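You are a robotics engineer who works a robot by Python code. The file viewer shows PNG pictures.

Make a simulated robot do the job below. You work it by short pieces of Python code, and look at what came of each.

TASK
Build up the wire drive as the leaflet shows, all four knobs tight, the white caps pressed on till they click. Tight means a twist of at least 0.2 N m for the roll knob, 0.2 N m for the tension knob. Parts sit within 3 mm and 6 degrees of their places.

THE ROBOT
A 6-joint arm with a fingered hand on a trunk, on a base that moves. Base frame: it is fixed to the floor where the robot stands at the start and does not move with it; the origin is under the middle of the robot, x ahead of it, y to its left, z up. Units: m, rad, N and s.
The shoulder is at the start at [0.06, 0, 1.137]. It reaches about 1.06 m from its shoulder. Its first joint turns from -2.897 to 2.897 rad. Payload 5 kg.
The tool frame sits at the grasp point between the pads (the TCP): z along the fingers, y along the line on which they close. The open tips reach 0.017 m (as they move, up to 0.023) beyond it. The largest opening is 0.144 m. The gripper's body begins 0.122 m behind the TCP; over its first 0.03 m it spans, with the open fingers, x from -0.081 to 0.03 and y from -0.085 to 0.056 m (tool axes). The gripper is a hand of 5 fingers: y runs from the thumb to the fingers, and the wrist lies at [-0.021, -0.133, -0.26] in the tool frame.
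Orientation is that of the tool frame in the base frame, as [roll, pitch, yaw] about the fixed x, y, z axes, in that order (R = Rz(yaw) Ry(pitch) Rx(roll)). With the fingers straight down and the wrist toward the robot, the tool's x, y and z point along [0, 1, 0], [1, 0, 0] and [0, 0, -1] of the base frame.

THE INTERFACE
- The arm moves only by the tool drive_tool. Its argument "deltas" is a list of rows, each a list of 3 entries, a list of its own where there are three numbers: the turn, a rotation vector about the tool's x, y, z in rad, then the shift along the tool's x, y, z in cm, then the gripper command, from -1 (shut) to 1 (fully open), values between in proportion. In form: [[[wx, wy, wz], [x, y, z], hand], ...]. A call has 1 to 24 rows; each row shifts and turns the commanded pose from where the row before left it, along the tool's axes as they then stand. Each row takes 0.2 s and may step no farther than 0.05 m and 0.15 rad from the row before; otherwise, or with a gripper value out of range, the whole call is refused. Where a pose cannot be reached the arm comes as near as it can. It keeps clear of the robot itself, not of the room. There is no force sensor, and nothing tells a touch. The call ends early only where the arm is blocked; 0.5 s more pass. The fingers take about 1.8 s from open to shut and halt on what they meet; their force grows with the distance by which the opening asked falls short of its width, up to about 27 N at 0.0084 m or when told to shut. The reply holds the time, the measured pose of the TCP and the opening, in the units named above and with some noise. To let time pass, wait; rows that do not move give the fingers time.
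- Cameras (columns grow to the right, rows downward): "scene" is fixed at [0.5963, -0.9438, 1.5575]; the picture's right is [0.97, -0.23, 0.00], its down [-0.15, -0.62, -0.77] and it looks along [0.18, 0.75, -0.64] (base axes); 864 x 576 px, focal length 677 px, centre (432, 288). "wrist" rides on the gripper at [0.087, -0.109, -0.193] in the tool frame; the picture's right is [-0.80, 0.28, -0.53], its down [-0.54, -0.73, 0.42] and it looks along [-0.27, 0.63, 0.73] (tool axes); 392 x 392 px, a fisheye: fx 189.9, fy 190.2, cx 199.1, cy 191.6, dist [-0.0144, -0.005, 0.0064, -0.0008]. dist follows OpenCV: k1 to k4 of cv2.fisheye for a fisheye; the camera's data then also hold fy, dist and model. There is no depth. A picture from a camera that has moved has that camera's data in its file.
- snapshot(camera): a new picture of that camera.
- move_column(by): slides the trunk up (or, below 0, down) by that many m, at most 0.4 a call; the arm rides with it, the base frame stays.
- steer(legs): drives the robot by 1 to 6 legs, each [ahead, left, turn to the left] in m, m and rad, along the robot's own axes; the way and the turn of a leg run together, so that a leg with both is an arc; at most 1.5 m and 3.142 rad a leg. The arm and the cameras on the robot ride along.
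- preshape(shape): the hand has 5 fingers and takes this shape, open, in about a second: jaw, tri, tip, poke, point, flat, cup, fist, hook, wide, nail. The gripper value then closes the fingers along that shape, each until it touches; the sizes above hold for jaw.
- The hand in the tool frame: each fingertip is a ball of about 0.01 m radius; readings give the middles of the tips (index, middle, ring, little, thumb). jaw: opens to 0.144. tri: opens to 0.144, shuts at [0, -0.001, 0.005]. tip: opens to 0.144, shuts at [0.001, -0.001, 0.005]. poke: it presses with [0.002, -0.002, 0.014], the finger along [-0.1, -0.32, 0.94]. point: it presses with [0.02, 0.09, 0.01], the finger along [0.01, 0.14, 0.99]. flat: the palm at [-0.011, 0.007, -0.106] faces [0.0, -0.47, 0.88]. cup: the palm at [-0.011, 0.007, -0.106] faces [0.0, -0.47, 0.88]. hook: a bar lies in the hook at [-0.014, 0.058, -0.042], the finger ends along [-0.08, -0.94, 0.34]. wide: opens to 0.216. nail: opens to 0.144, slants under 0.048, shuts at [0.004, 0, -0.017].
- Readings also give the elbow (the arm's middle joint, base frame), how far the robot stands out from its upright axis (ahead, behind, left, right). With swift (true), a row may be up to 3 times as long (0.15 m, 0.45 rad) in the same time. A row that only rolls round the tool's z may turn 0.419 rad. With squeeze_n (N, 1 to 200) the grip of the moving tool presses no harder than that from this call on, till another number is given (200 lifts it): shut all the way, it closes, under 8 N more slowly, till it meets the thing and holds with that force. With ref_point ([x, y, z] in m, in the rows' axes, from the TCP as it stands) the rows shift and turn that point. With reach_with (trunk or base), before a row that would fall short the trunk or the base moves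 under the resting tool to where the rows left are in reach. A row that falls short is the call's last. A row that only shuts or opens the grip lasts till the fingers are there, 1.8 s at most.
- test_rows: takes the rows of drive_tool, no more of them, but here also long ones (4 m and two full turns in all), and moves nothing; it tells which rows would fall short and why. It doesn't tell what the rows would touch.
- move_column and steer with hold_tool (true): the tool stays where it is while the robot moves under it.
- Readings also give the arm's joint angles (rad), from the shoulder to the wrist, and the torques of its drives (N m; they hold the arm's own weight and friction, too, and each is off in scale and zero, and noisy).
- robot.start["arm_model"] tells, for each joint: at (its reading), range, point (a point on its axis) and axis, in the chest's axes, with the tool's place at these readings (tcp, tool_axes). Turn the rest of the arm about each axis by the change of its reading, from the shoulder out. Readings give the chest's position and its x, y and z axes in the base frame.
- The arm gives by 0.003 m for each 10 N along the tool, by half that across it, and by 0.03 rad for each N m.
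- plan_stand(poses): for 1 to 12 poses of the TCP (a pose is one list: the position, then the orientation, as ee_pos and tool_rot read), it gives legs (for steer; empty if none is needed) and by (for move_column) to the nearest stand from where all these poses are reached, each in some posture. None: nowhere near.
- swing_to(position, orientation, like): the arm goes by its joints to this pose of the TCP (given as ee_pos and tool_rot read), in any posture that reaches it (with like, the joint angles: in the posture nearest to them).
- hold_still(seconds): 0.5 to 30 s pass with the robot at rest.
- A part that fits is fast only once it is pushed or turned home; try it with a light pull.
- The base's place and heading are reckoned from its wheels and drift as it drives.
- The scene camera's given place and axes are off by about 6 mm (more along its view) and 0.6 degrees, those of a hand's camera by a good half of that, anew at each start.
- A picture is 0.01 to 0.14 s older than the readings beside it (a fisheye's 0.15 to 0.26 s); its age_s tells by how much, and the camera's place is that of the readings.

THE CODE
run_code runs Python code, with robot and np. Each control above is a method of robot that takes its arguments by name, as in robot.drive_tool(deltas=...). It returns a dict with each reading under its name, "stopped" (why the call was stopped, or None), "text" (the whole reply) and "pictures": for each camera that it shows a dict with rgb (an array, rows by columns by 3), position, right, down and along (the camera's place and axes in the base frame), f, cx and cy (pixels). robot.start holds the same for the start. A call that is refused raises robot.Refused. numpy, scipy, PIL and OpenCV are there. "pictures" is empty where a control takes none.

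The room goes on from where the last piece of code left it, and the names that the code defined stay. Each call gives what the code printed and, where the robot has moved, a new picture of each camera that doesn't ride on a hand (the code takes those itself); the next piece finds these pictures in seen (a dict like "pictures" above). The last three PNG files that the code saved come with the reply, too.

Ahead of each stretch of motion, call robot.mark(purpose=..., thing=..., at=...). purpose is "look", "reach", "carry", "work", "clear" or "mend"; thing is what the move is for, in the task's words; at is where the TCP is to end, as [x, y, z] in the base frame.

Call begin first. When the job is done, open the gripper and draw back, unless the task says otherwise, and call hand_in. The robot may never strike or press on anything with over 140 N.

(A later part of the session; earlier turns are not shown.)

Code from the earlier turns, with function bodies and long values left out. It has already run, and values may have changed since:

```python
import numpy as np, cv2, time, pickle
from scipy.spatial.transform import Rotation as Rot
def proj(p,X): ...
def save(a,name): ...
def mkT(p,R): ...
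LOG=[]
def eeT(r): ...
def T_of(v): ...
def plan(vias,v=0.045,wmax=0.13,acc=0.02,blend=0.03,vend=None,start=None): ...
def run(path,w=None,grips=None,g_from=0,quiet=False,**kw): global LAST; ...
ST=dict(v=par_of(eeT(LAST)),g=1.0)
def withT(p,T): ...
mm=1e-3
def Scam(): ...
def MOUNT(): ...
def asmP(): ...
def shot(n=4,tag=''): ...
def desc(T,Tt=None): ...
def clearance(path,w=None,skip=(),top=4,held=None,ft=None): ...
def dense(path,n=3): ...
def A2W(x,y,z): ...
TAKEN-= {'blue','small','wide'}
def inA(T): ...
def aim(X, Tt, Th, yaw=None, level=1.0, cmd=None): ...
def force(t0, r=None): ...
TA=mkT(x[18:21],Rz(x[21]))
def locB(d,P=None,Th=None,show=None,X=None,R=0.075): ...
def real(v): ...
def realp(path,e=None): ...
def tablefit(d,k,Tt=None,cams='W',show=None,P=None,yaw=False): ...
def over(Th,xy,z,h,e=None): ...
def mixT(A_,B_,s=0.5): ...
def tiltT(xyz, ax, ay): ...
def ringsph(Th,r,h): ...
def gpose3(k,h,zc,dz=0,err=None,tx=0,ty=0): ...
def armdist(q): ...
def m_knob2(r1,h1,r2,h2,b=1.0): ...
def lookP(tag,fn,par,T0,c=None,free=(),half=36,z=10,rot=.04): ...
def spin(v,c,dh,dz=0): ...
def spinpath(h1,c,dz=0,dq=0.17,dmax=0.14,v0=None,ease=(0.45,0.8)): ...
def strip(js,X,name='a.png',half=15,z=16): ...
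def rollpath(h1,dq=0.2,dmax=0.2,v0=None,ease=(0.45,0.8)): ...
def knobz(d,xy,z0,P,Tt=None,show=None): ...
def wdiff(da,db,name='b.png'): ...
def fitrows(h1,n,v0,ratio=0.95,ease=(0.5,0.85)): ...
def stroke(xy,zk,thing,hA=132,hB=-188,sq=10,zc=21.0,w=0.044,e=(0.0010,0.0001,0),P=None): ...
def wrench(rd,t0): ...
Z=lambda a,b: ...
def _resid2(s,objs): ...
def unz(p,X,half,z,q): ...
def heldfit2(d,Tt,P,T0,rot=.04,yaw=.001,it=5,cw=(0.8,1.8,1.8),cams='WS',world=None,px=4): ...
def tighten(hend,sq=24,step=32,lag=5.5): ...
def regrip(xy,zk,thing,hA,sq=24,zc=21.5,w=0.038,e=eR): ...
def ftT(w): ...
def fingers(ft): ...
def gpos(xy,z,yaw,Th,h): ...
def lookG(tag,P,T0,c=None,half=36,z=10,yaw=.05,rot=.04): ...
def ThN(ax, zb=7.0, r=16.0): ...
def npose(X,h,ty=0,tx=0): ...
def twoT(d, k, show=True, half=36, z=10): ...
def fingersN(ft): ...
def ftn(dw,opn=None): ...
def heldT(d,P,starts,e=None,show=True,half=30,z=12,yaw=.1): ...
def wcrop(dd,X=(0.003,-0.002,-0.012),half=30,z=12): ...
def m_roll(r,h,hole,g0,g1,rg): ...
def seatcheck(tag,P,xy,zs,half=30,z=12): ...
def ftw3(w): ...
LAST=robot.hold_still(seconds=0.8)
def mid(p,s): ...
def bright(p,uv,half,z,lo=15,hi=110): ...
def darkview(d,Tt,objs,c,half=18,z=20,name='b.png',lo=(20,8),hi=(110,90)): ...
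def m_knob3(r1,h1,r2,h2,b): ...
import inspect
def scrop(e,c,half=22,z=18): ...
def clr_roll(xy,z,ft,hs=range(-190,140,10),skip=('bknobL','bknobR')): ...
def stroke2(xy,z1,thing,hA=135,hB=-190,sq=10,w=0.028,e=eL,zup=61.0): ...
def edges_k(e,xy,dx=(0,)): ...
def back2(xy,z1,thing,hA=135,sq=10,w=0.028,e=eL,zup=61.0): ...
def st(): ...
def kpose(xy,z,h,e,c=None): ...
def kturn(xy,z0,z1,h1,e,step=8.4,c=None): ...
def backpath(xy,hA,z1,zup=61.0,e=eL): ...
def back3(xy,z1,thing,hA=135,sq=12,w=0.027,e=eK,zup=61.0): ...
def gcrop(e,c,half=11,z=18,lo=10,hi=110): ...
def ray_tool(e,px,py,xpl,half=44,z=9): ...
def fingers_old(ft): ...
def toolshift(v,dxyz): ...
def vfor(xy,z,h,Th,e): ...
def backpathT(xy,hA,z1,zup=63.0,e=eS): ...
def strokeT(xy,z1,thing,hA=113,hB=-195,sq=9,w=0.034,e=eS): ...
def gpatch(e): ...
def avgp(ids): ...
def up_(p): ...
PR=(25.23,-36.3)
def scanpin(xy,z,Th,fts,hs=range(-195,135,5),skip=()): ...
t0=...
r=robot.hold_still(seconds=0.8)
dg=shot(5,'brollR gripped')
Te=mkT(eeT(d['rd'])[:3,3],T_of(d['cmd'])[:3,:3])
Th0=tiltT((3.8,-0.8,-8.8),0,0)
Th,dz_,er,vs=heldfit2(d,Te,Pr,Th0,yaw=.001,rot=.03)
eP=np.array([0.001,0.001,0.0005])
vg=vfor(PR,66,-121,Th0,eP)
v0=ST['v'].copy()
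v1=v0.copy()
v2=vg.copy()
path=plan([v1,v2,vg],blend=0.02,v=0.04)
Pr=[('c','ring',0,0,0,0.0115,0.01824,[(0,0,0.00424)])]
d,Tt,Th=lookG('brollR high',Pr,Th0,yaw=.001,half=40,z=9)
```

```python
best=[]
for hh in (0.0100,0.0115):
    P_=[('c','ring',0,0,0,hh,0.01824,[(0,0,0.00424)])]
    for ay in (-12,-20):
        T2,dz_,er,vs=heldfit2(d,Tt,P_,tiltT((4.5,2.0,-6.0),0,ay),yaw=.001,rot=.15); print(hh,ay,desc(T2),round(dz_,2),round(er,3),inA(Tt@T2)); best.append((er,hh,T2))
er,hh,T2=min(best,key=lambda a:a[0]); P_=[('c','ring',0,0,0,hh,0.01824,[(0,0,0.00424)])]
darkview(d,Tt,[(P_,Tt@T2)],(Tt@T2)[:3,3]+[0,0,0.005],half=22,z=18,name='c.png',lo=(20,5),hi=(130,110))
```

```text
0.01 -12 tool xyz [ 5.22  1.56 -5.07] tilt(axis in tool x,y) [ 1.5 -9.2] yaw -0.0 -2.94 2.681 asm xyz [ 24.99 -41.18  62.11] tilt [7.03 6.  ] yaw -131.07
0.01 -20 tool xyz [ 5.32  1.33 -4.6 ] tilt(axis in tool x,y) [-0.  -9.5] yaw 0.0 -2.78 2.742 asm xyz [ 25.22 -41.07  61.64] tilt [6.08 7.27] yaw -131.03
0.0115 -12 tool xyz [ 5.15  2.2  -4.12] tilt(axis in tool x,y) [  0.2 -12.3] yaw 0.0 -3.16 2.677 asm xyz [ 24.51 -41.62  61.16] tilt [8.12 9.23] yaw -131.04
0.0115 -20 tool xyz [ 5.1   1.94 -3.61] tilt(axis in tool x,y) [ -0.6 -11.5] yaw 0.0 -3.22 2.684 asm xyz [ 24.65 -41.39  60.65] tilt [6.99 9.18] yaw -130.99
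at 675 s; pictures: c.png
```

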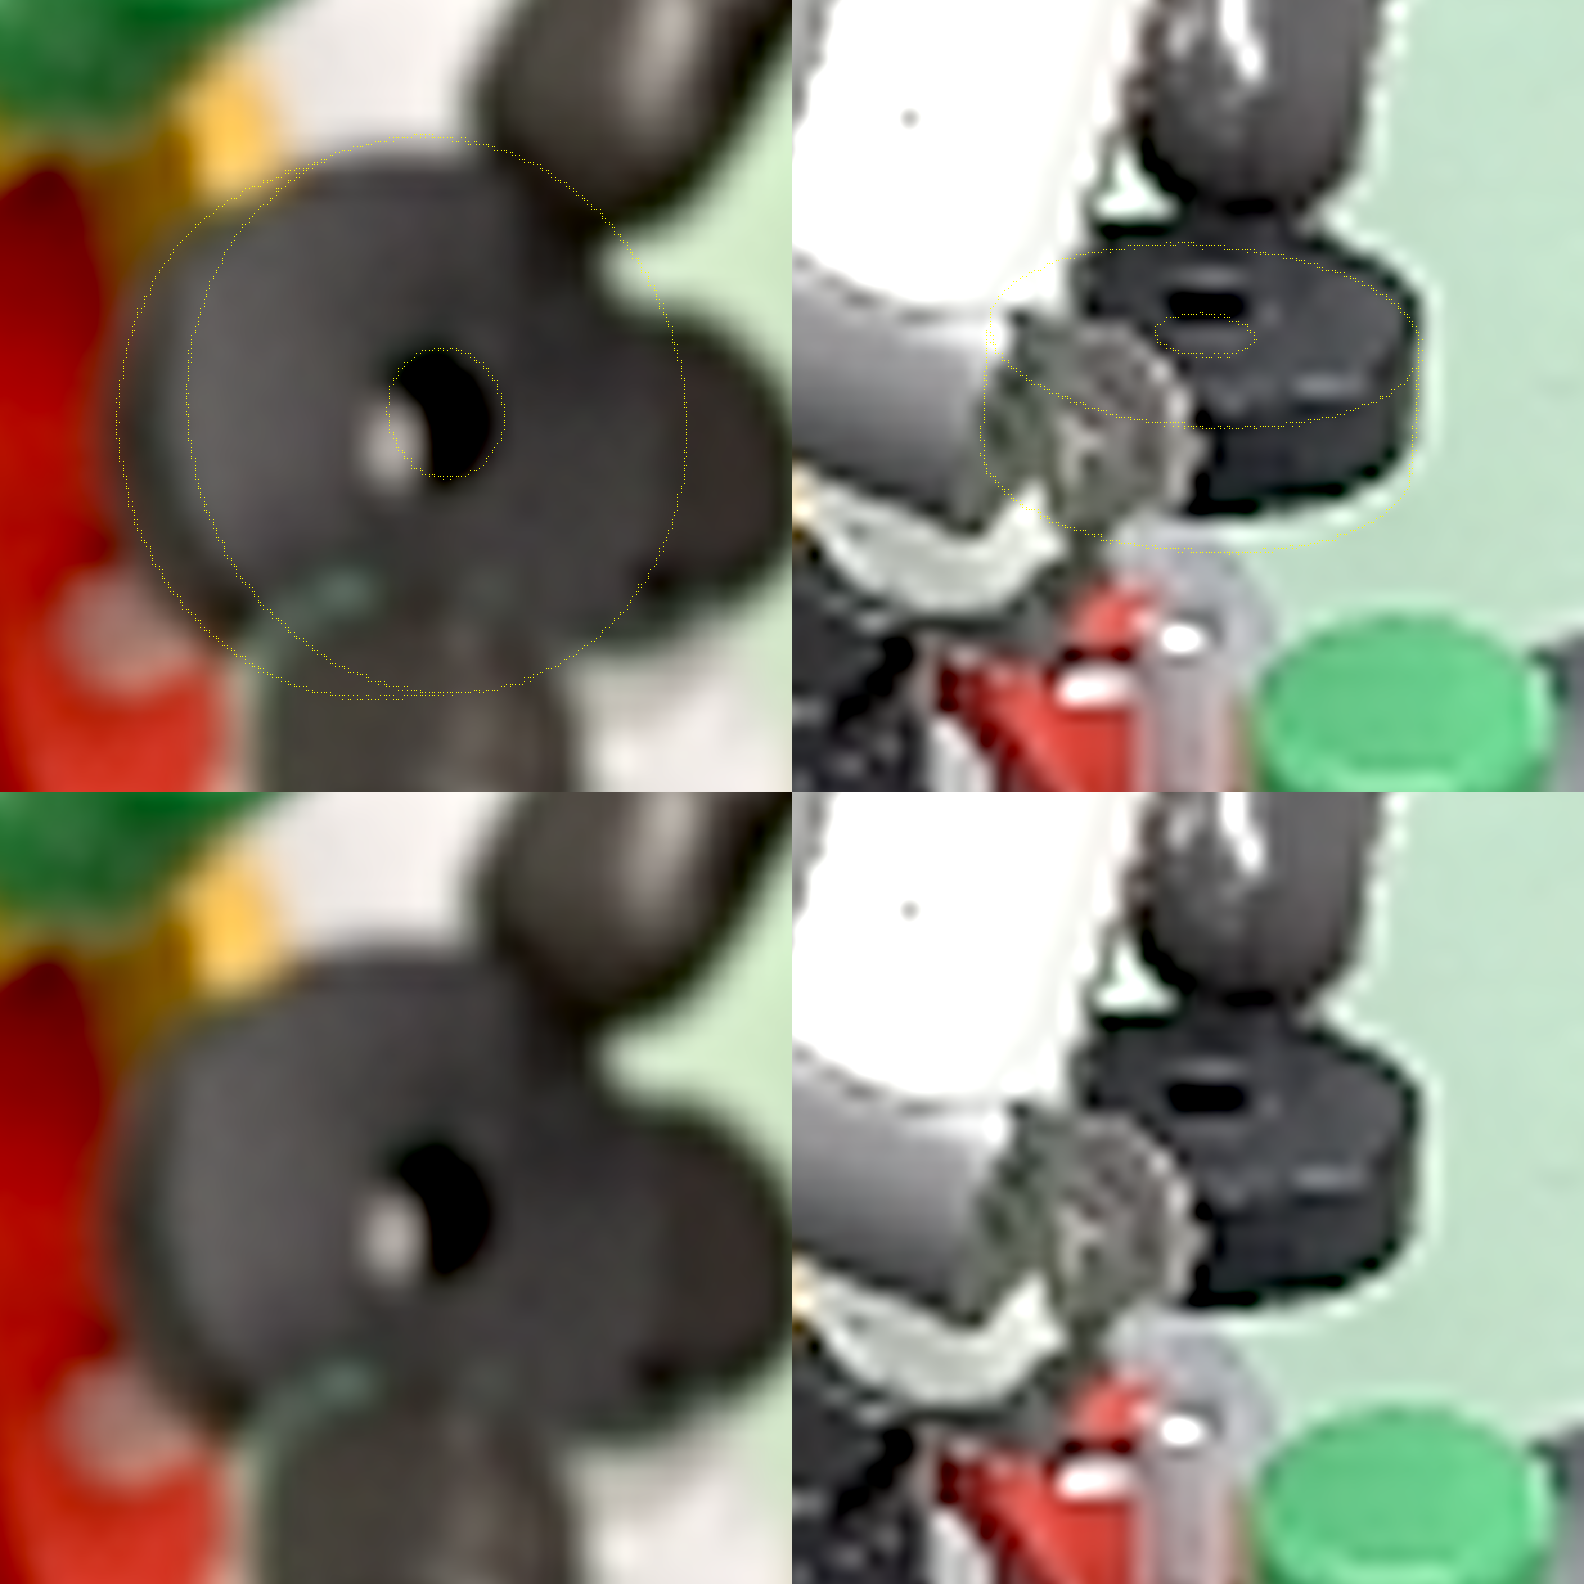

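```python
from scipy.optimize import least_squares
c0=(Tt@T2)[:3,3]+[0,0,0.005]
def zmap(d,cam,Tc,c,half,z):
    uv=proj(withT(d[cam],Tc),c); o,m=bright(d[cam],uv,half,z,0,255); return lambda X: np.array(m(proj(withT(d[cam],Tc),X)))
mW=zmap(d,'W',Tt@MOUNT(),c0,22,18); mS=zmap(d,'S',Scam(),c0,22,18)
def circ(B,r,z,n=72): a=np.arange(n)*2*np.pi/n; return (B@np.c_[r*np.cos(a),r*np.sin(a),np.full(n,z),np.ones(n)].T).T[:,:3]
def feats(x,H):
    B=Tt@tiltT(x[:3],x[3],x[4]); top=(B@[0,0,H,1])[:3]; bot=B[:3,3]
    St=np.array([mS(p) for p in circ(B,0.0182,H)]); Sb=np.array([mS(p) for p in circ(B,0.0182,0)]); Wt=np.array([mW(p) for p in circ(B,0.0182,H)]); Wb=np.array([mW(p) for p in circ(B,0.0182,0)])
    return np.r_[mS(top),St[:,0].max(),St[:,1].min(),St[:,1].max(),Sb[:,1].max(),mW(top),mW(bot)-mW(top),Wb[:,0].min(),Wt[:,0].min(),Wt[:,1].min()]
obs=np.array([413,305,630,220,405,517,430,415,-62,35,105,160,155.]); sg=np.array([5,5,6,7,10,6,8,8,10,12,10,12,10.])
for H in (0.0100,0.0107,0.012):
    r=least_squares(lambda x:(feats(x,H)-obs)/sg,[5,1,-6,0,-12],diff_step=1e-2); print(H,np.round(r.x,1),round(r.cost,1),np.round(feats(r.x,H)-obs,0))
```

```text
0.01 [  4.9   0.1  -6.8   4.2 -12.7] 10.7 [ 10.   8.   7.  -2.   5.   0.  13.  13.   2. -16.  19.  15.  -4.]
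0.0107 [  4.7   0.4  -6.3   4.5 -13.9] 10.4 [ 11.   6.   7.  -2.   1.   4.  14.  14.  -0. -17.  18.  15.  -4.]
0.012 [  4.5   1.   -5.4   5.1 -16. ] 12.3 [ 11.   2.   7.  -0.  -7.  11.  16.  14.  -3. -20.  16.  14.  -5.]
at 675 s; pictures: none, as the robot has not moved
```

```python
Pr=[('c','ring',0,0,0,0.0105,0.01824,[(0,0,0.00424)])]
Th=tiltT((4.8,0.4,-6.4),3.5,-13.5); ftN=np.array(LAST['fingertips']); print(inA(Tt@Th))
dT=Tt[:3,3]-ST['v'][:3]
for lev in (0.4,0.6,0.8,1.0):
    for z in (44,36,34):
        v=aim(A2W(PR[0],PR[1],z),Tt,Th,level=lev)
        print(lev,z,np.round(np.degrees(v[3:]),1),clearance(realp([v],dT),ft=ftn(0),top=3),clearance(realp([v],dT),ft=ftn(0.012),top=1))
```

```text
asm xyz [ 25.43 -40.03  63.44] tilt [11.25  7.89] yaw -130.62
0.4 44 [-121.1    5.3    1.3] [('bknobRk2', 5.7, 'F_i0', 0), ('bknobRk3', 6.2, 'F_i0', 0), ('bknobRk4', 8.2, 'F_i0', 0)] [('bknobRk2', 6.2, 'F_i0', 0)]
0.4 36 [-121.1    5.3    1.3] [('bknobRk1', 4.5, 'F_i0', 0), ('bknobRk4', 4.8, 'F_i0', 0), ('bknobRk2', 5.3, 'F_i0', 0)] [('wideg', 4.8, 'F_i0', 0)]
0.4 34 [-121.1    5.3    1.3] [('wideg', 4.1, 'F_i0', 0), ('bknobRk1', 4.1, 'F_i0', 0), ('bknobRk4', 4.6, 'F_i0', 0)] [('wideg', 2.9, 'F_i0', 0)]
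0.6 44 [-121.1    8.     2. ] [('bknobRk2', 5.4, 'F_i0', 0), ('bknobRk3', 6.0, 'F_i0', 0), ('bknobRk4', 7.4, 'F_i0', 0)] [('bknobRk2', 5.9, 'F_i0', 0)]
0.6 36 [-121.1    8.     2. ] [('bknobRk1', 4.1, 'F_i0', 0), ('wideg', 4.4, 'F_i0', 0), ('bknobRk4', 4.5, 'F_i0', 0)] [('wideg', 3.3, 'F_i0', 0)]
0.6 34 [-121.1    8.     2. ] [('wideg', 2.5, 'F_i0', 0), ('rollRru', 3.8, 'F_i0', 0), ('bknobRk1', 3.9, 'F_i0', 0)] [('wideg', 1.4, 'F_i0', 0)]
0.8 44 [-121.2   10.7    2.6] [('bknobRk2', 5.2, 'F_i0', 0), ('bknobRk3', 5.8, 'F_i0', 0), ('bknobRk4', 6.7, 'F_i0', 0)] [('bknobRk2', 5.9, 'F_i0', 0)]
0.8 36 [-121.2   10.7    2.6] [('wideg', 2.8, 'F_i0', 0), ('bknobRk1', 3.9, 'F_i0', 0), ('bknobRk4', 4.4, 'F_i0', 0)] [('wideg', 1.7, 'F_i0', 0)]
0.8 34 [-121.2   10.7    2.6] [('wideg', 0.9, 'F_i0', 0), ('rollRru', 2.8, 'F_i0', 0), ('bknobRk1', 3.9, 'F_i0', 0)] [('wideg', -0.2, 'F_i0', 0)]
1.0 44 [-121.4   13.4    3.3] [('bknobRk2', 5.1, 'F_i0', 0), ('bknobRk3', 5.8, 'F_i0', 0), ('bknobRk4', 6.0, 'F_i0', 0)] [('bknobRk2', 5.9, 'F_i0', 0)]
1.0 36 [-121.4   13.4    3.3] [('wideg', 1.2, 'F_i0', 0), ('rollRru', 3.4, 'F_i0', 0), ('bknobRk1', 3.8, 'F_i0', 0)] [('wideg', 0.1, 'F_i0', 0)]
1.0 34 [-121.4   13.4    3.3] [('wideg', -0.6, 'F_i0', 0), ('rollRru', 1.9, 'F_i0', 0), ('bknobRk3', 2.5, 'F_c', 0)] [('wideg', -1.7, 'F_i0', 0)]
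at 675 s; pictures: none, as the robot has not moved
```

```python
v0=ST['v'].copy(); vg=aim(A2W(PR[0],PR[1],43.5),Tt,Th,level=0.8); vm=aim(A2W(PR[0],PR[1],58),Tt,Th,level=0.45)
pp=[v0+(vm-v0)*0.45,vm,vm+(vg-vm)*0.45,vm+(vg-vm)*0.82,vg]
print(clearance(realp(dense(pp),dT),ft=ftn(0),held=ringsph(Th,18.2,10.5),top=3))
run(pp,w=0,squeeze_n=12); st(); t1=LAST['joint torques']
d=shot(7,'brollR over pin'); Tt=locB(d,Pr,Th); print(inA(Tt@Th))
c0=(Tt@Th)[:3,3]+[0,0,0.003]
darkview(d,Tt,[(Pr,Tt@Th),(asmP(),TA)],c0,half=22,z=18,name='c.png',lo=(20,5),hi=(130,110))
```

```text
[('bknobRk2', 5.1, 'F_i0', 15), ('bknobRk3', 5.8, 'F_i0', 15), ('bknobRk4', 6.4, 'F_i0', 15)]
t=676.7 pos=[ 0.7584 -0.1218  0.9108] h=-121.0 tilt=(10.40,2.41) err_mm=[-0.5  1.7  1.5] err_h=0.25 w=0.0282 idx=[ 0.0029  0.0249 -0.0153] th=[ 0.0028 -0.0262 -0.0178] stop=None
    [  2.9  24.9 -15.3 -11.9  -3.5 -83.4   2.8 -26.2 -17.8] [-2.01, -24.05, -0.16, -11.47, -1.4, 0.67, 0.2]
Traceback (most recent call last):
  File "code365", line 5, in <module>
    d=shot(7,'brollR over pin'); Tt=locB(d,Pr,Th); print(inA(Tt@Th))
                                    ~~~~^^^^^^^^^
  File "code91", line 7, in locB
    Tt=locA(d,P,Th,show); Tca=d['asmfit']; C=np.linalg.inv(MOUNT())
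  File "code88", line 8, in locA
    d['Tw']=T0@MOUNT(); C=np.linalg.inv(MOUNT()); more=[(fingers(d['rd']['fingertips']),C)]+([(asF(P),C@Th)] if P is not None else [])+[(asF(Q),np.linalg.inv(d['Tw'])@T) for Q,T in more2]
               ~~~~~^^
TypeError: 'numpy.ndarray' object is not callable
at 677 s; pictures: scene
```

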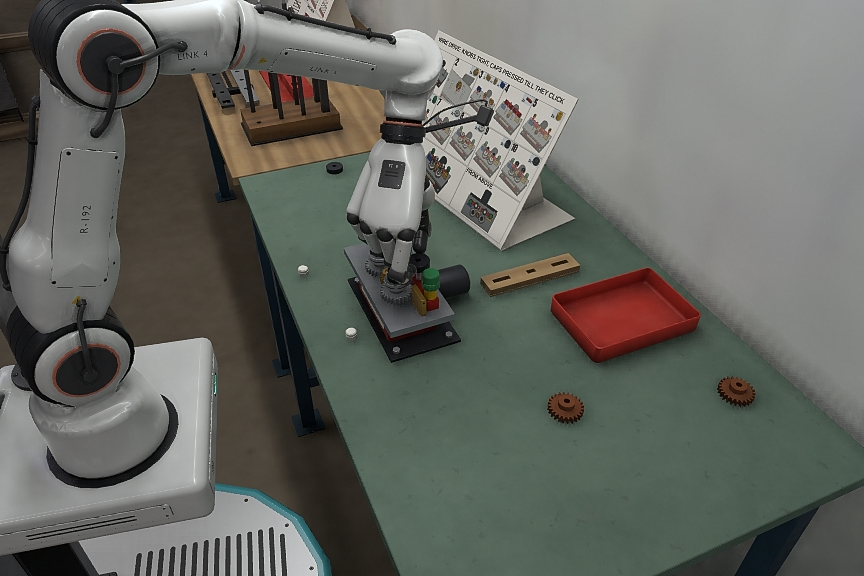

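```python
import types,dis
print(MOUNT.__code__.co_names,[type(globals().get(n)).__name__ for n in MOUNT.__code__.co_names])
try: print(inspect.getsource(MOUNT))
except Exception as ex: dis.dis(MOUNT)
users=[n for n,f in list(globals().items()) if isinstance(f,types.FunctionType) and 'dT' in f.__code__.co_names]; print(users)
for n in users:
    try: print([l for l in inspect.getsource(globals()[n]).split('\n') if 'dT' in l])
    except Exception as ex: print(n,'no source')
import gc
print([(f.__code__.co_filename,f.__code__.co_firstlineno) for f in gc.get_objects() if isinstance(f,types.FunctionType) and f.__name__=='dT'])
import linecache
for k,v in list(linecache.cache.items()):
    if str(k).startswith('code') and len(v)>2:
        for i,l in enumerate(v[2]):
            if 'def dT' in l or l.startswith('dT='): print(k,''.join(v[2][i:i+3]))
```

```text
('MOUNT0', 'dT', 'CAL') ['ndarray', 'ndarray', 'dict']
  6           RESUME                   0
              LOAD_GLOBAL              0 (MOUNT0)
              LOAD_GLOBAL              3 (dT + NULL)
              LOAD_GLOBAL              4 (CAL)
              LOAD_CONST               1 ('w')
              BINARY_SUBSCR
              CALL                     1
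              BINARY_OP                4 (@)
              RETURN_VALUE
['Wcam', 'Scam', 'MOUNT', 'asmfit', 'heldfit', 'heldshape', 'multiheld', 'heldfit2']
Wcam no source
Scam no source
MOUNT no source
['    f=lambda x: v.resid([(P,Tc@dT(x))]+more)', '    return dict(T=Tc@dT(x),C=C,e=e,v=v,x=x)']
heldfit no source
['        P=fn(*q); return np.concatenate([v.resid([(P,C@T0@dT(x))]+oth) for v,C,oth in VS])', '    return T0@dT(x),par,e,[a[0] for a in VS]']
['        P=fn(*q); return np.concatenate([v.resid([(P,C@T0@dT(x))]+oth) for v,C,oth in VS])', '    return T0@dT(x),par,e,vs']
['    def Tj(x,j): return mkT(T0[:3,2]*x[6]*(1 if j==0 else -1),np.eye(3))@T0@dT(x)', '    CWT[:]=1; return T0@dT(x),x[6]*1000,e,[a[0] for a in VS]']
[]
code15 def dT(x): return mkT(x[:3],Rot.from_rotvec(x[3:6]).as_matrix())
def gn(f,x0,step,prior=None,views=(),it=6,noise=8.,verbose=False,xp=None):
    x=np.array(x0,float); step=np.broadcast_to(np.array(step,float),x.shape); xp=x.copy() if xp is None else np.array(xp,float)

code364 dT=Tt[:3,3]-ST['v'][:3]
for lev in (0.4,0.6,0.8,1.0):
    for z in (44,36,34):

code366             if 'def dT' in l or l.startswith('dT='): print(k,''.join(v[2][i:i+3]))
at 677 s; pictures: none, as the robot has not moved
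```

```python
eArm=dT.copy()
def dT(x): return mkT(x[:3],Rot.from_rotvec(x[3:6]).as_matrix())
import re
names=set()
for k,v in list(linecache.cache.items()):
    if str(k).startswith('code') and len(v)>2:
        for l in v[2]:
            m_=re.match(r'def (\w+)',l)
            if m_: names.add(m_.group(1))
print('not functions now:',[n for n in names if not callable(globals().get(n))])
d=LOG[-1]; Tt=locB(d,Pr,Th); print(inA(Tt@Th))
c0=(Tt@Th)[:3,3]+[0,0,0.003]
darkview(d,Tt,[(Pr,Tt@Th),(asmP(),TA)],c0,half=22,z=18,name='c.png',lo=(20,5),hi=(130,110))
```

```text
not functions now: []
vs cmd (mm,mrad): vis [-1.4  1.9  0.5  2.9 -0.2 -1.8] ee [-0.5  1.7  1.5  4.3 -4.8 -3.8] cam [ 0.8  1.6  2.   3.4 -5.9 -4.2]
inner shift [ 0.02 -0.23] tool moves by [ 0.03  0.23 -0.03] n 2159
asm xyz [ 22.98 -32.61  43.51] tilt [2.58 1.52] yaw -130.85
at 677 s; pictures: c.png
```

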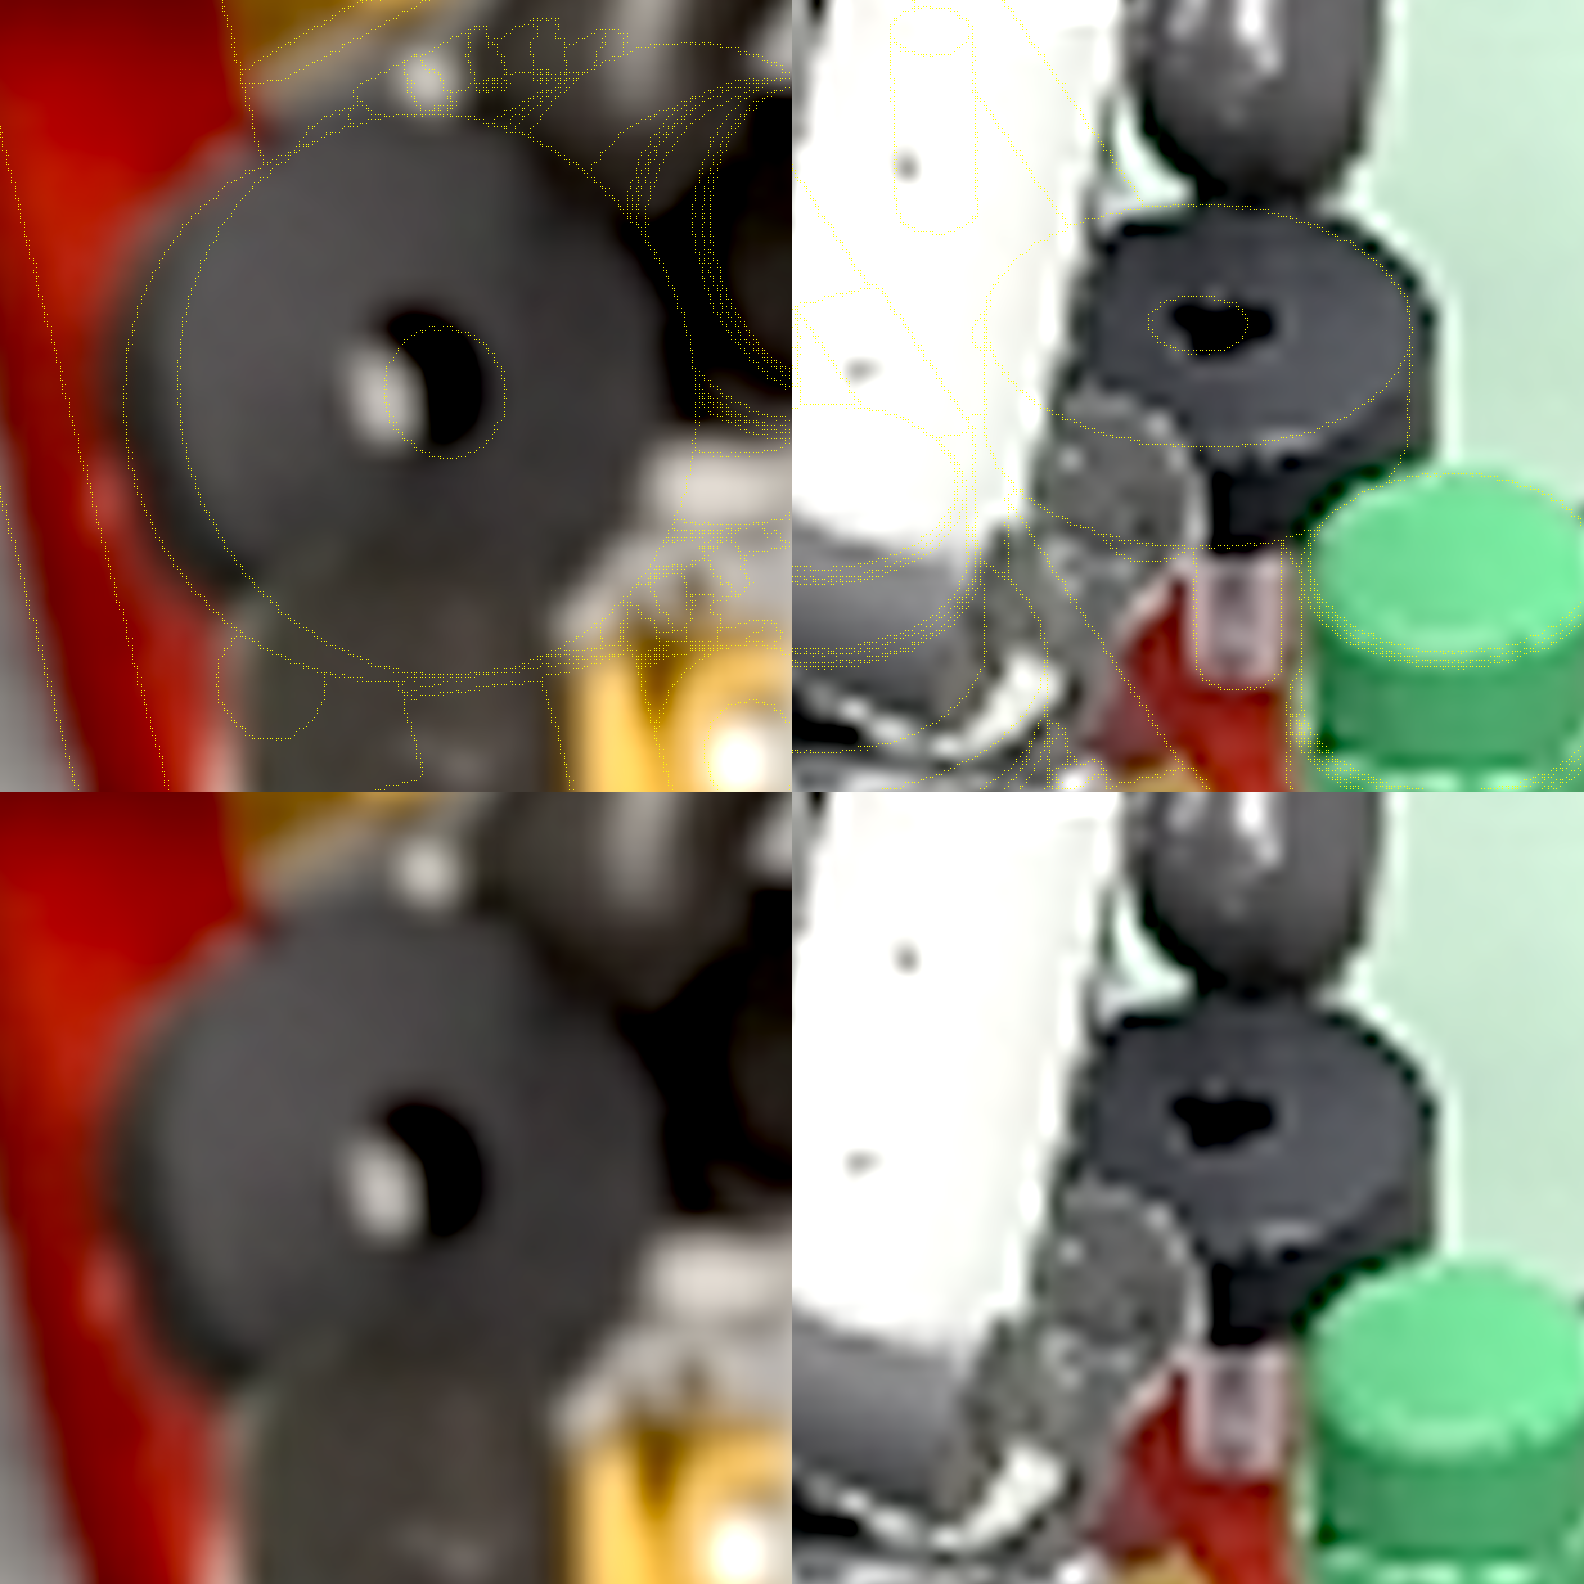

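```python
mW=zmap(d,'W',Tt@MOUNT(),c0,22,18); mS=zmap(d,'S',Scam(),c0,22,18)
obs=np.array([430,322,646,210,455,557,415,382,-55,25,97,150,105.])
for H in (0.0100,0.0107,0.012):
    r=least_squares(lambda x:(feats(x,H)-obs)/sg,[5,1,-6,0.5,-12],diff_step=1e-2); print(H,np.round(r.x,1),round(r.cost,1),np.round(feats(r.x,H)-obs,0),inA(Tt@tiltT(r.x[:3],r.x[3],r.x[4])))
    if H==0.0107: Tm=tiltT(r.x[:3],r.x[3],r.x[4])
T2,dz_,er,vs=heldfit2(d,Tt,Pr,Tm,yaw=.001,rot=.06); print(desc(T2),round(dz_,2),round(er,3),inA(Tt@T2))
darkview(d,Tt,[(Pr,Tt@Tm)],c0,half=22,z=18,name='c.png',lo=(20,5),hi=(130,110))
```

```text
0.01 [  6.7  -0.1  -6.5   5.  -12.4] 2.1 [ 1.  7. -3. -6.  1. -6.  0. -1. -3. -4. -0. -5. -0.] asm xyz [ 24.73 -33.45  43.79] tilt [ 2.99 -0.32] yaw -130.67
0.0107 [  6.4   0.2  -6.    6.1 -13.6] 1.3 [ 1.  5. -3. -5. -3. -3.  1. -0. -3. -4. -1. -7. -1.] asm xyz [ 24.41 -33.46  43.26] tilt [ 4.59 -0.04] yaw -130.55
0.012 [  6.    0.8  -5.2   7.6 -15.8] 1.7 [  1.   2.  -3.  -4. -10.   4.   2.   0.  -3.  -6.  -1.  -9.  -2.] asm xyz [ 23.84 -33.53  42.3 ] tilt [7.12 0.64] yaw -130.32
tool xyz [ 7.6  -0.39 -6.44] tilt(axis in tool x,y) [ 0.3 -9.1] yaw 0.5 0.39 2.651 asm xyz [ 25.58 -33.87  43.82] tilt [-2.7   0.33] yaw -130.60
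at 677 s; pictures: c.png
```

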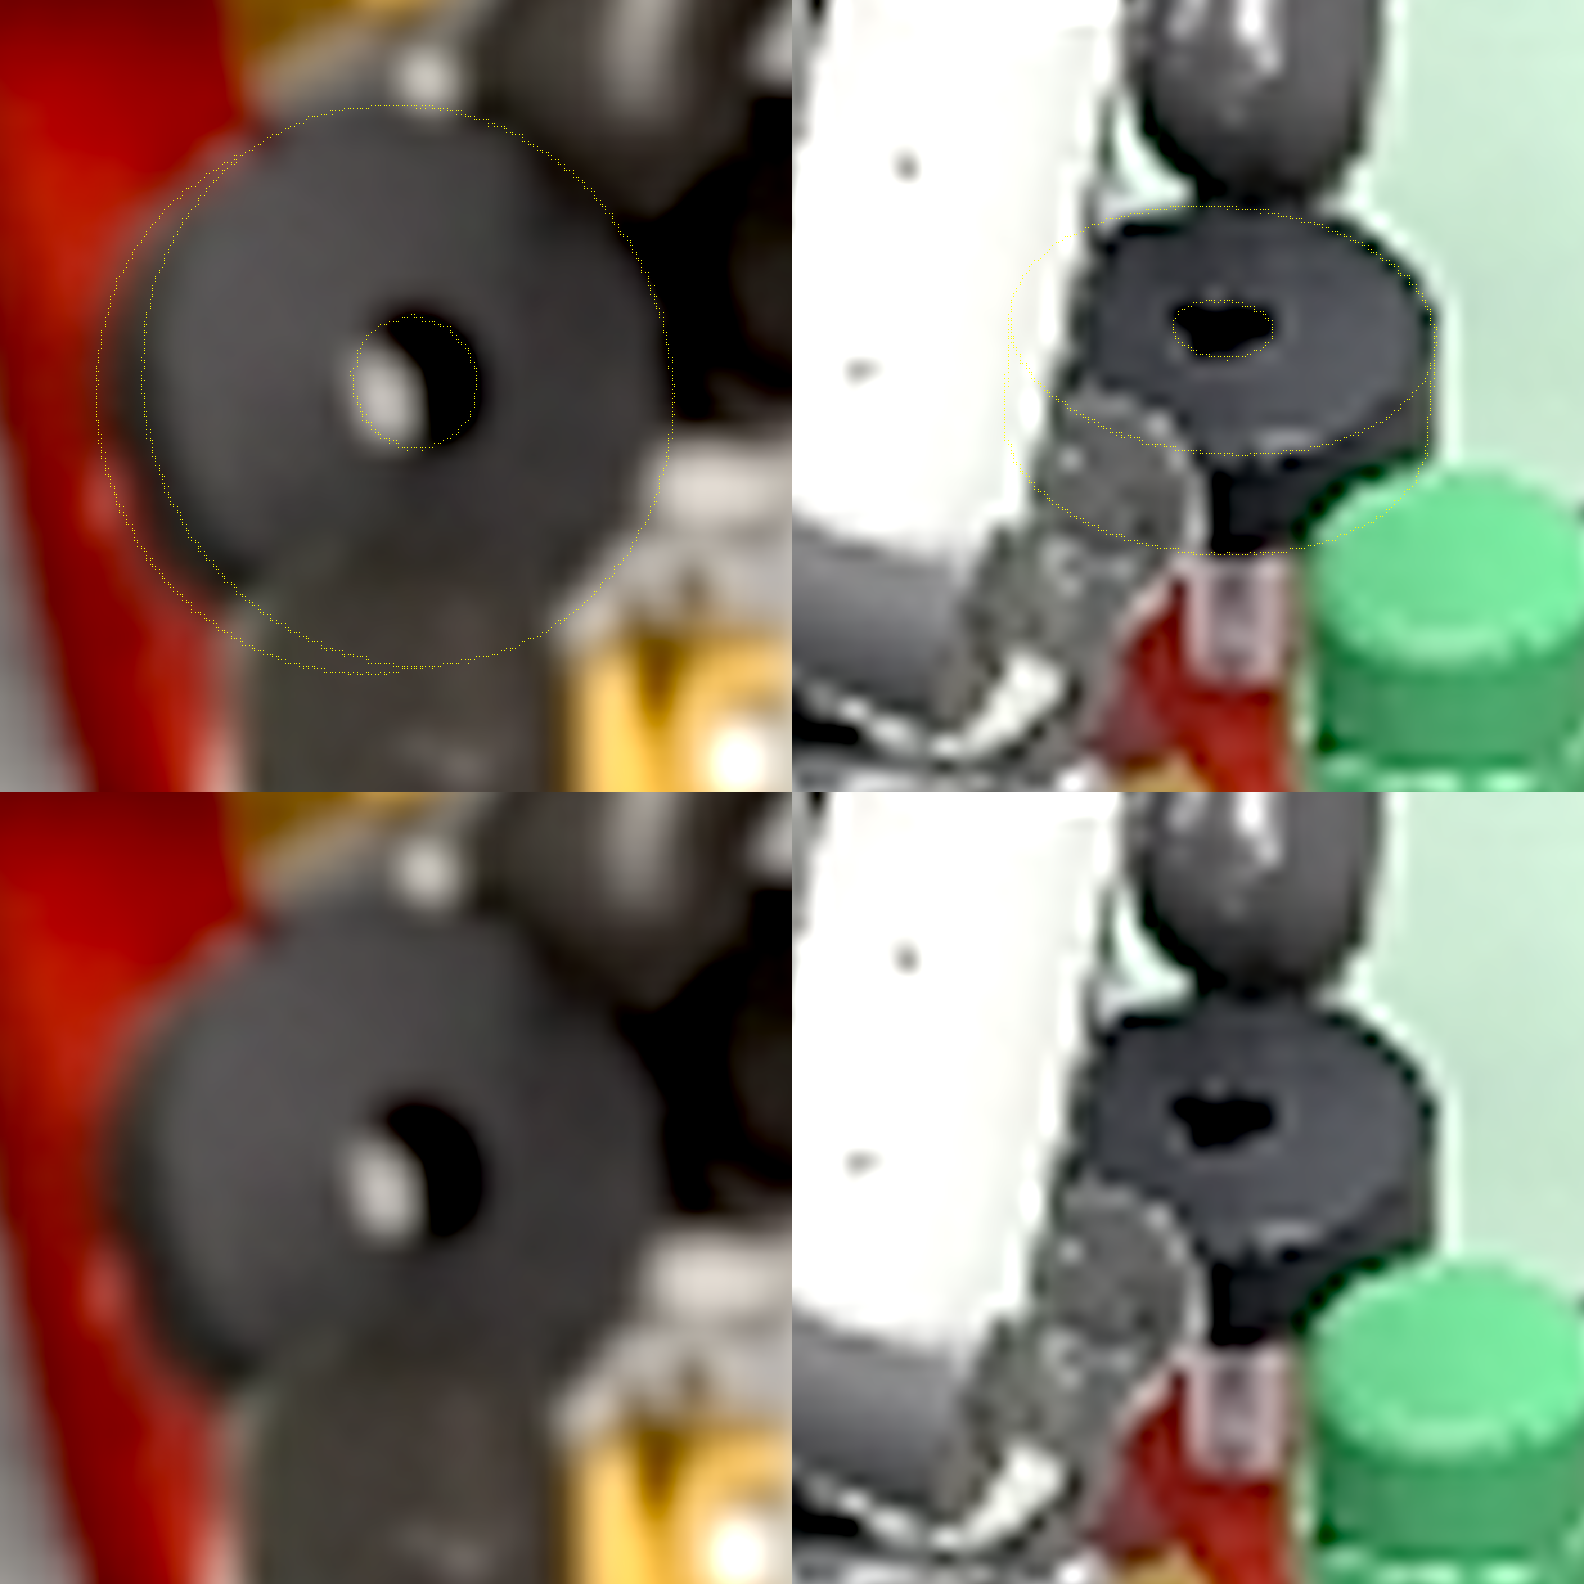

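```python
Th=tiltT((6.9,-0.1,-6.4),3.5,-11.5); B=np.linalg.inv(TA)@Tt@Th; print(B[:3,3]*1000)
v0=ST['v'].copy(); vg=v0.copy(); vg[:3]+=TA[:3,:3]@(np.array([PR[0],PR[1],40.9])*mm-B[:3,3])
run([v0+(vg-v0)*0.6,vg],w=0,squeeze_n=12); t1=LAST['joint torques']
d=shot(7,'brollR at pin'); Tt=locB(d,Pr,Th); print(inA(Tt@Th))
T2,dz_,er,vs=heldfit2(d,Tt,Pr,Th,yaw=.001,rot=.03); print(desc(T2),round(dz_,2),round(er,3),inA(Tt@T2))
c0=(Tt@Th)[:3,3]+[0,0,0.003]
pinP=[('c','pin',PR[0]*mm,PR[1]*mm,0.0195,0.039,0.0037)]
darkview(d,Tt,[(Pr,Tt@Th)],c0,half=22,z=18,name='c.png',lo=(20,5),hi=(130,110))
mW=zmap(d,'W',Tt@MOUNT(),c0,22,18); mS=zmap(d,'S',Scam(),c0,22,18); print('pin top W,S',mW(A2W(PR[0],PR[1],39)),mS(A2W(PR[0],PR[1],39))+[792,0]); print(np.round(feats([6.9,-0.1,-6.4,3.5,-11.5],0.0105)))
```

```text
[ 24.8795 -33.6208  43.6983]
t=677.3 pos=[ 0.7591 -0.1235  0.9078] h=-121.0 tilt=(10.40,2.41) err_mm=[-0.6  2.6  1.3] err_h=0.25 w=0.0278 idx=[ 0.0029  0.0249 -0.0153] th=[ 0.0021 -0.0254 -0.0178] stop=None
vs cmd (mm,mrad): vis [-2.2  3.3  0.8  3.4  0.8 -2.1] ee [-0.6  2.6  1.3  4.3 -4.8 -3.8] cam [-1.6  2.4  1.6  5.3 -4.3 -6. ]
inner shift [0.08 0.06] tool moves by [ 0.07 -0.07 -0.03] n 2152
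asm xyz [ 24.63 -35.07  41.22] tilt [ 1.25 -0.05] yaw -130.79
tool xyz [ 7.72 -1.07 -6.7 ] tilt(axis in tool x,y) [ 1.  -9.8] yaw 0.3 1.97 2.302 asm xyz [ 25.83 -34.92  41.73] tilt [-1.7   0.36] yaw -130.78
pin top W,S [364.3412 407.4728] [1201.1132  465.5061]
[398. 341. 611. 215. 470. 568. 456. 396. -65.  22. 132. 188. 119.]
at 677 s; pictures: scene, c.png
```

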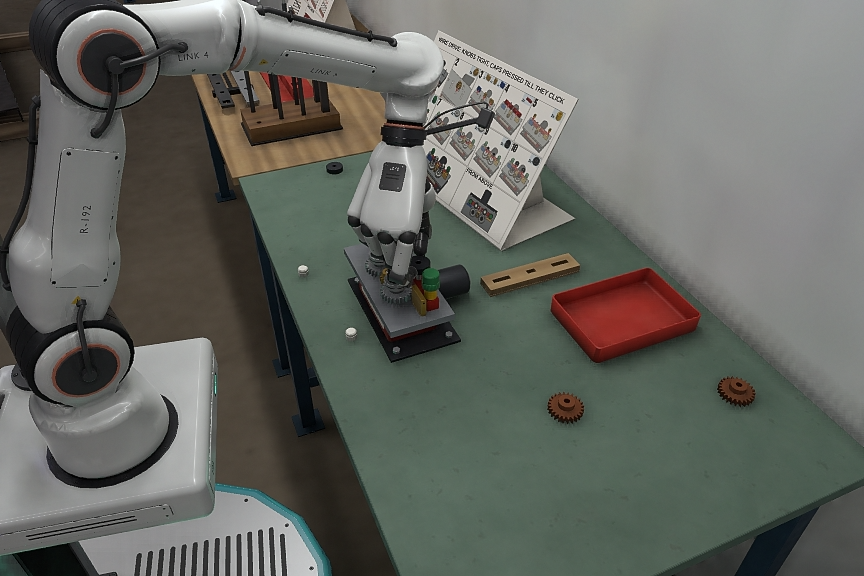

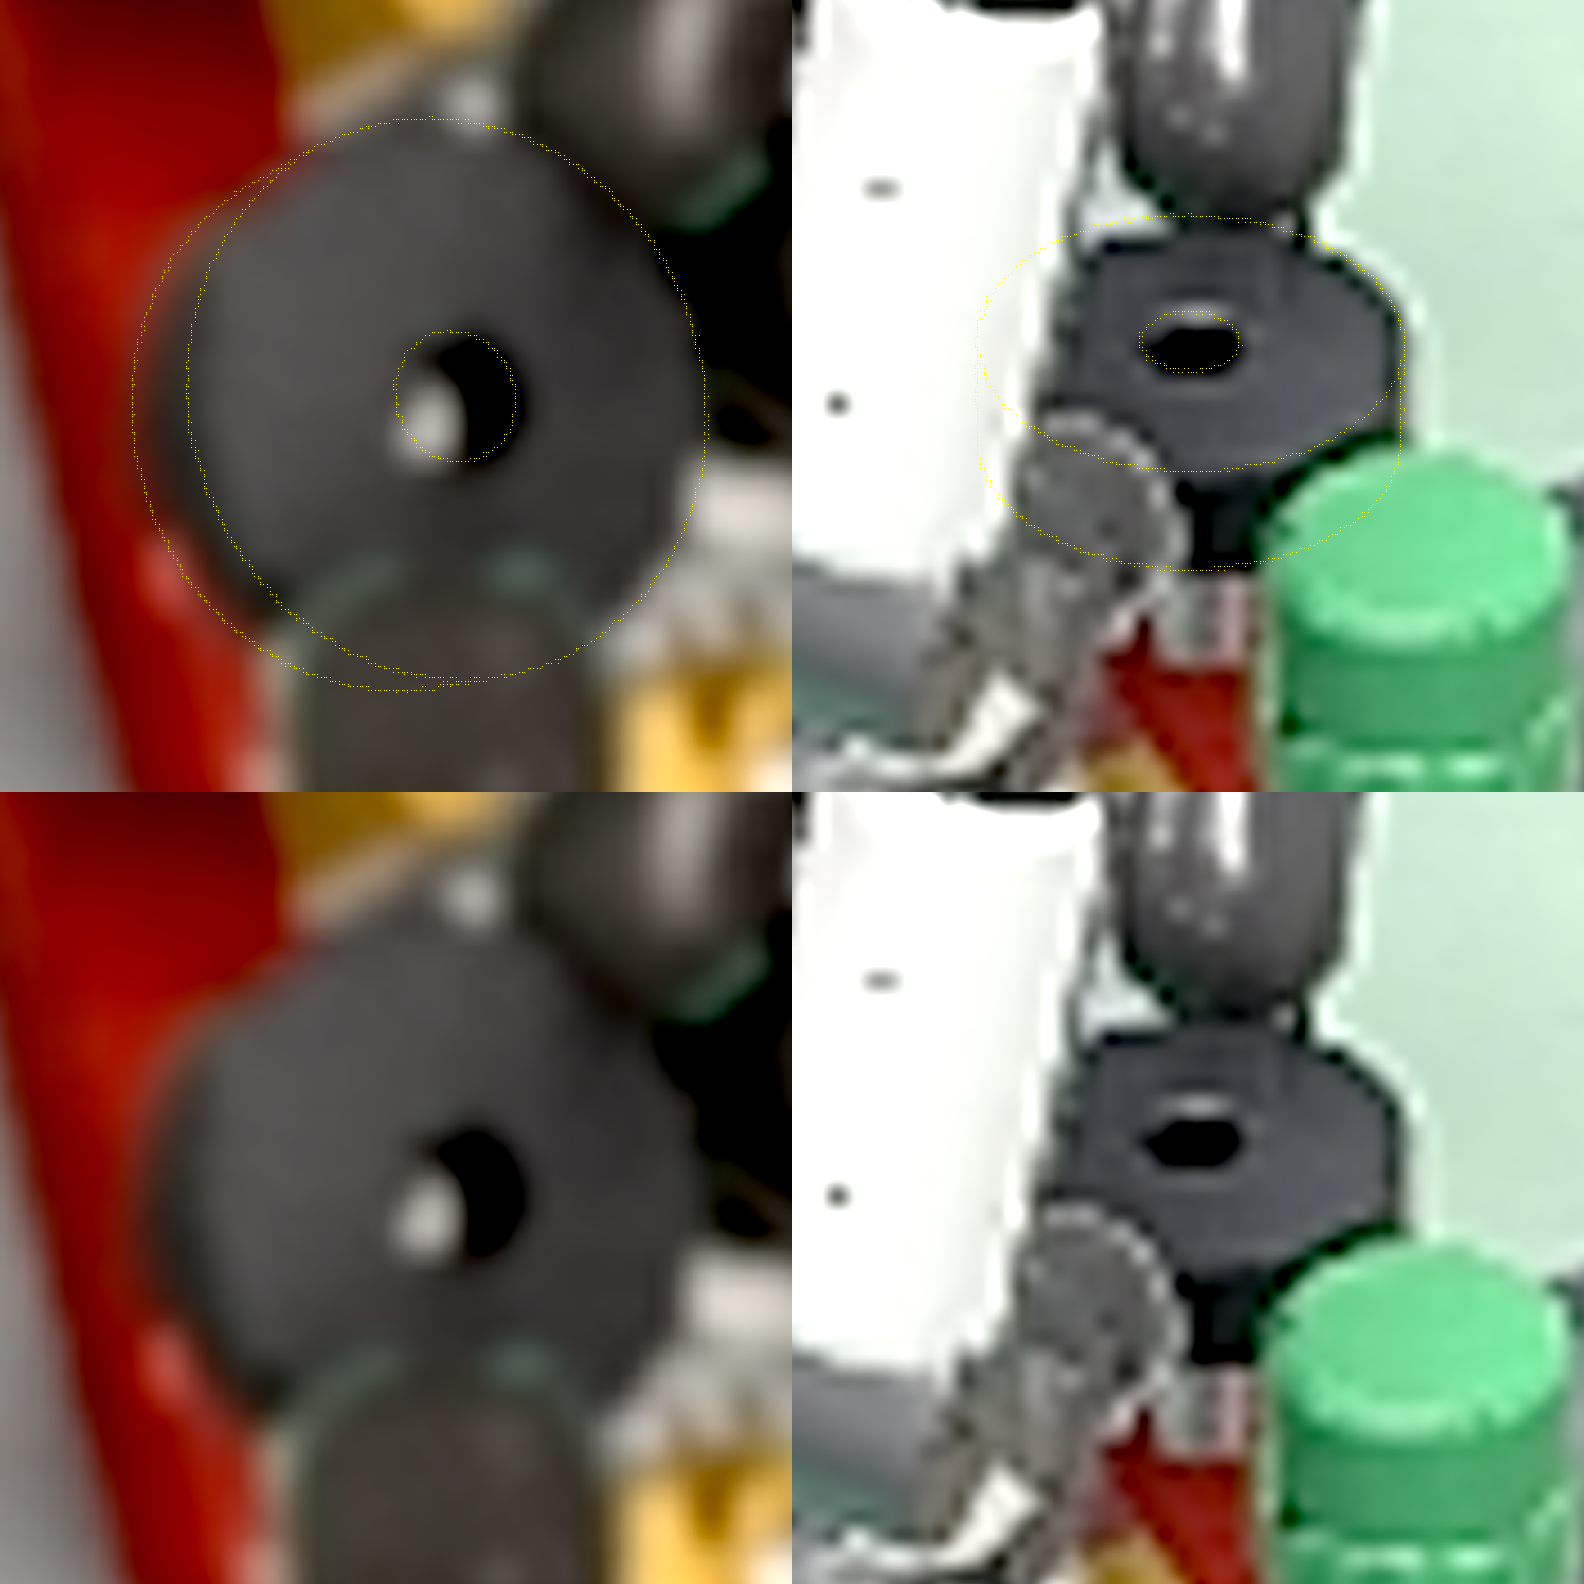

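```python
v0=ST['v'].copy(); v1=v0.copy(); v1[:3]+=TA[:3,:3]@np.array([0.25,-1.0,-0.6])*mm
pp=[v1]
for z in (1.3,2.7,4.1,5.4): x=v1.copy(); x[2]-=z*mm; pp.append(x)
run(pp,w=0,squeeze_n=12); st(); print('F',force(t1))
d=shot(7,'brollR on pin'); Tt=locB(d,Pr,Th); print(inA(Tt@Th))
T2,dz_,er,vs=heldfit2(d,Tt,Pr,Th,yaw=.001,rot=.05); print(desc(T2),round(dz_,2),round(er,3),inA(Tt@T2))
darkview(d,Tt,[(Pr,Tt@Th)],(Tt@Th)[:3,3]+[0,0,0.003],half=22,z=18,name='c.png',lo=(20,5),hi=(130,110))
```

```text
t=678.6 pos=[ 0.7602 -0.1251  0.9008] h=-121.0 tilt=(10.58,2.86) err_mm=[0.1 1.9 0.3] err_h=0.25 w=0.0278 idx=[ 0.0029  0.0249 -0.0153] th=[ 0.0021 -0.0254 -0.0178] stop=None
    [  2.9  24.9 -15.3 -11.9  -3.5 -83.4   2.1 -25.4 -17.8] [-1.57, -23.57, -0.28, -11.38, -1.82, 0.24, 0.35]
F [-1.8  1.1  1.1]
vs cmd (mm,mrad): vis [-1.8  1.5 -0.6  3.2 -0.   0.2] ee [ 0.1  1.9  0.3  4.3 -1.8  4.2] cam [ 0.   2.6  0.2  4.6 -4.4  4.1]
inner shift [ 0.   -0.05] tool moves by [ 0.    0.05 -0.  ] n 1968
asm xyz [ 24.92 -37.71  33.85] tilt [1.18 0.08] yaw -130.81
tool xyz [ 6.6  -0.78 -5.98] tilt(axis in tool x,y) [  2.6 -10.2] yaw 0.3 -0.92 2.548 asm xyz [ 25.2  -36.96  33.55] tilt [-0.28 -0.3 ] yaw -130.81
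at 679 s; pictures: scene, c.png
```

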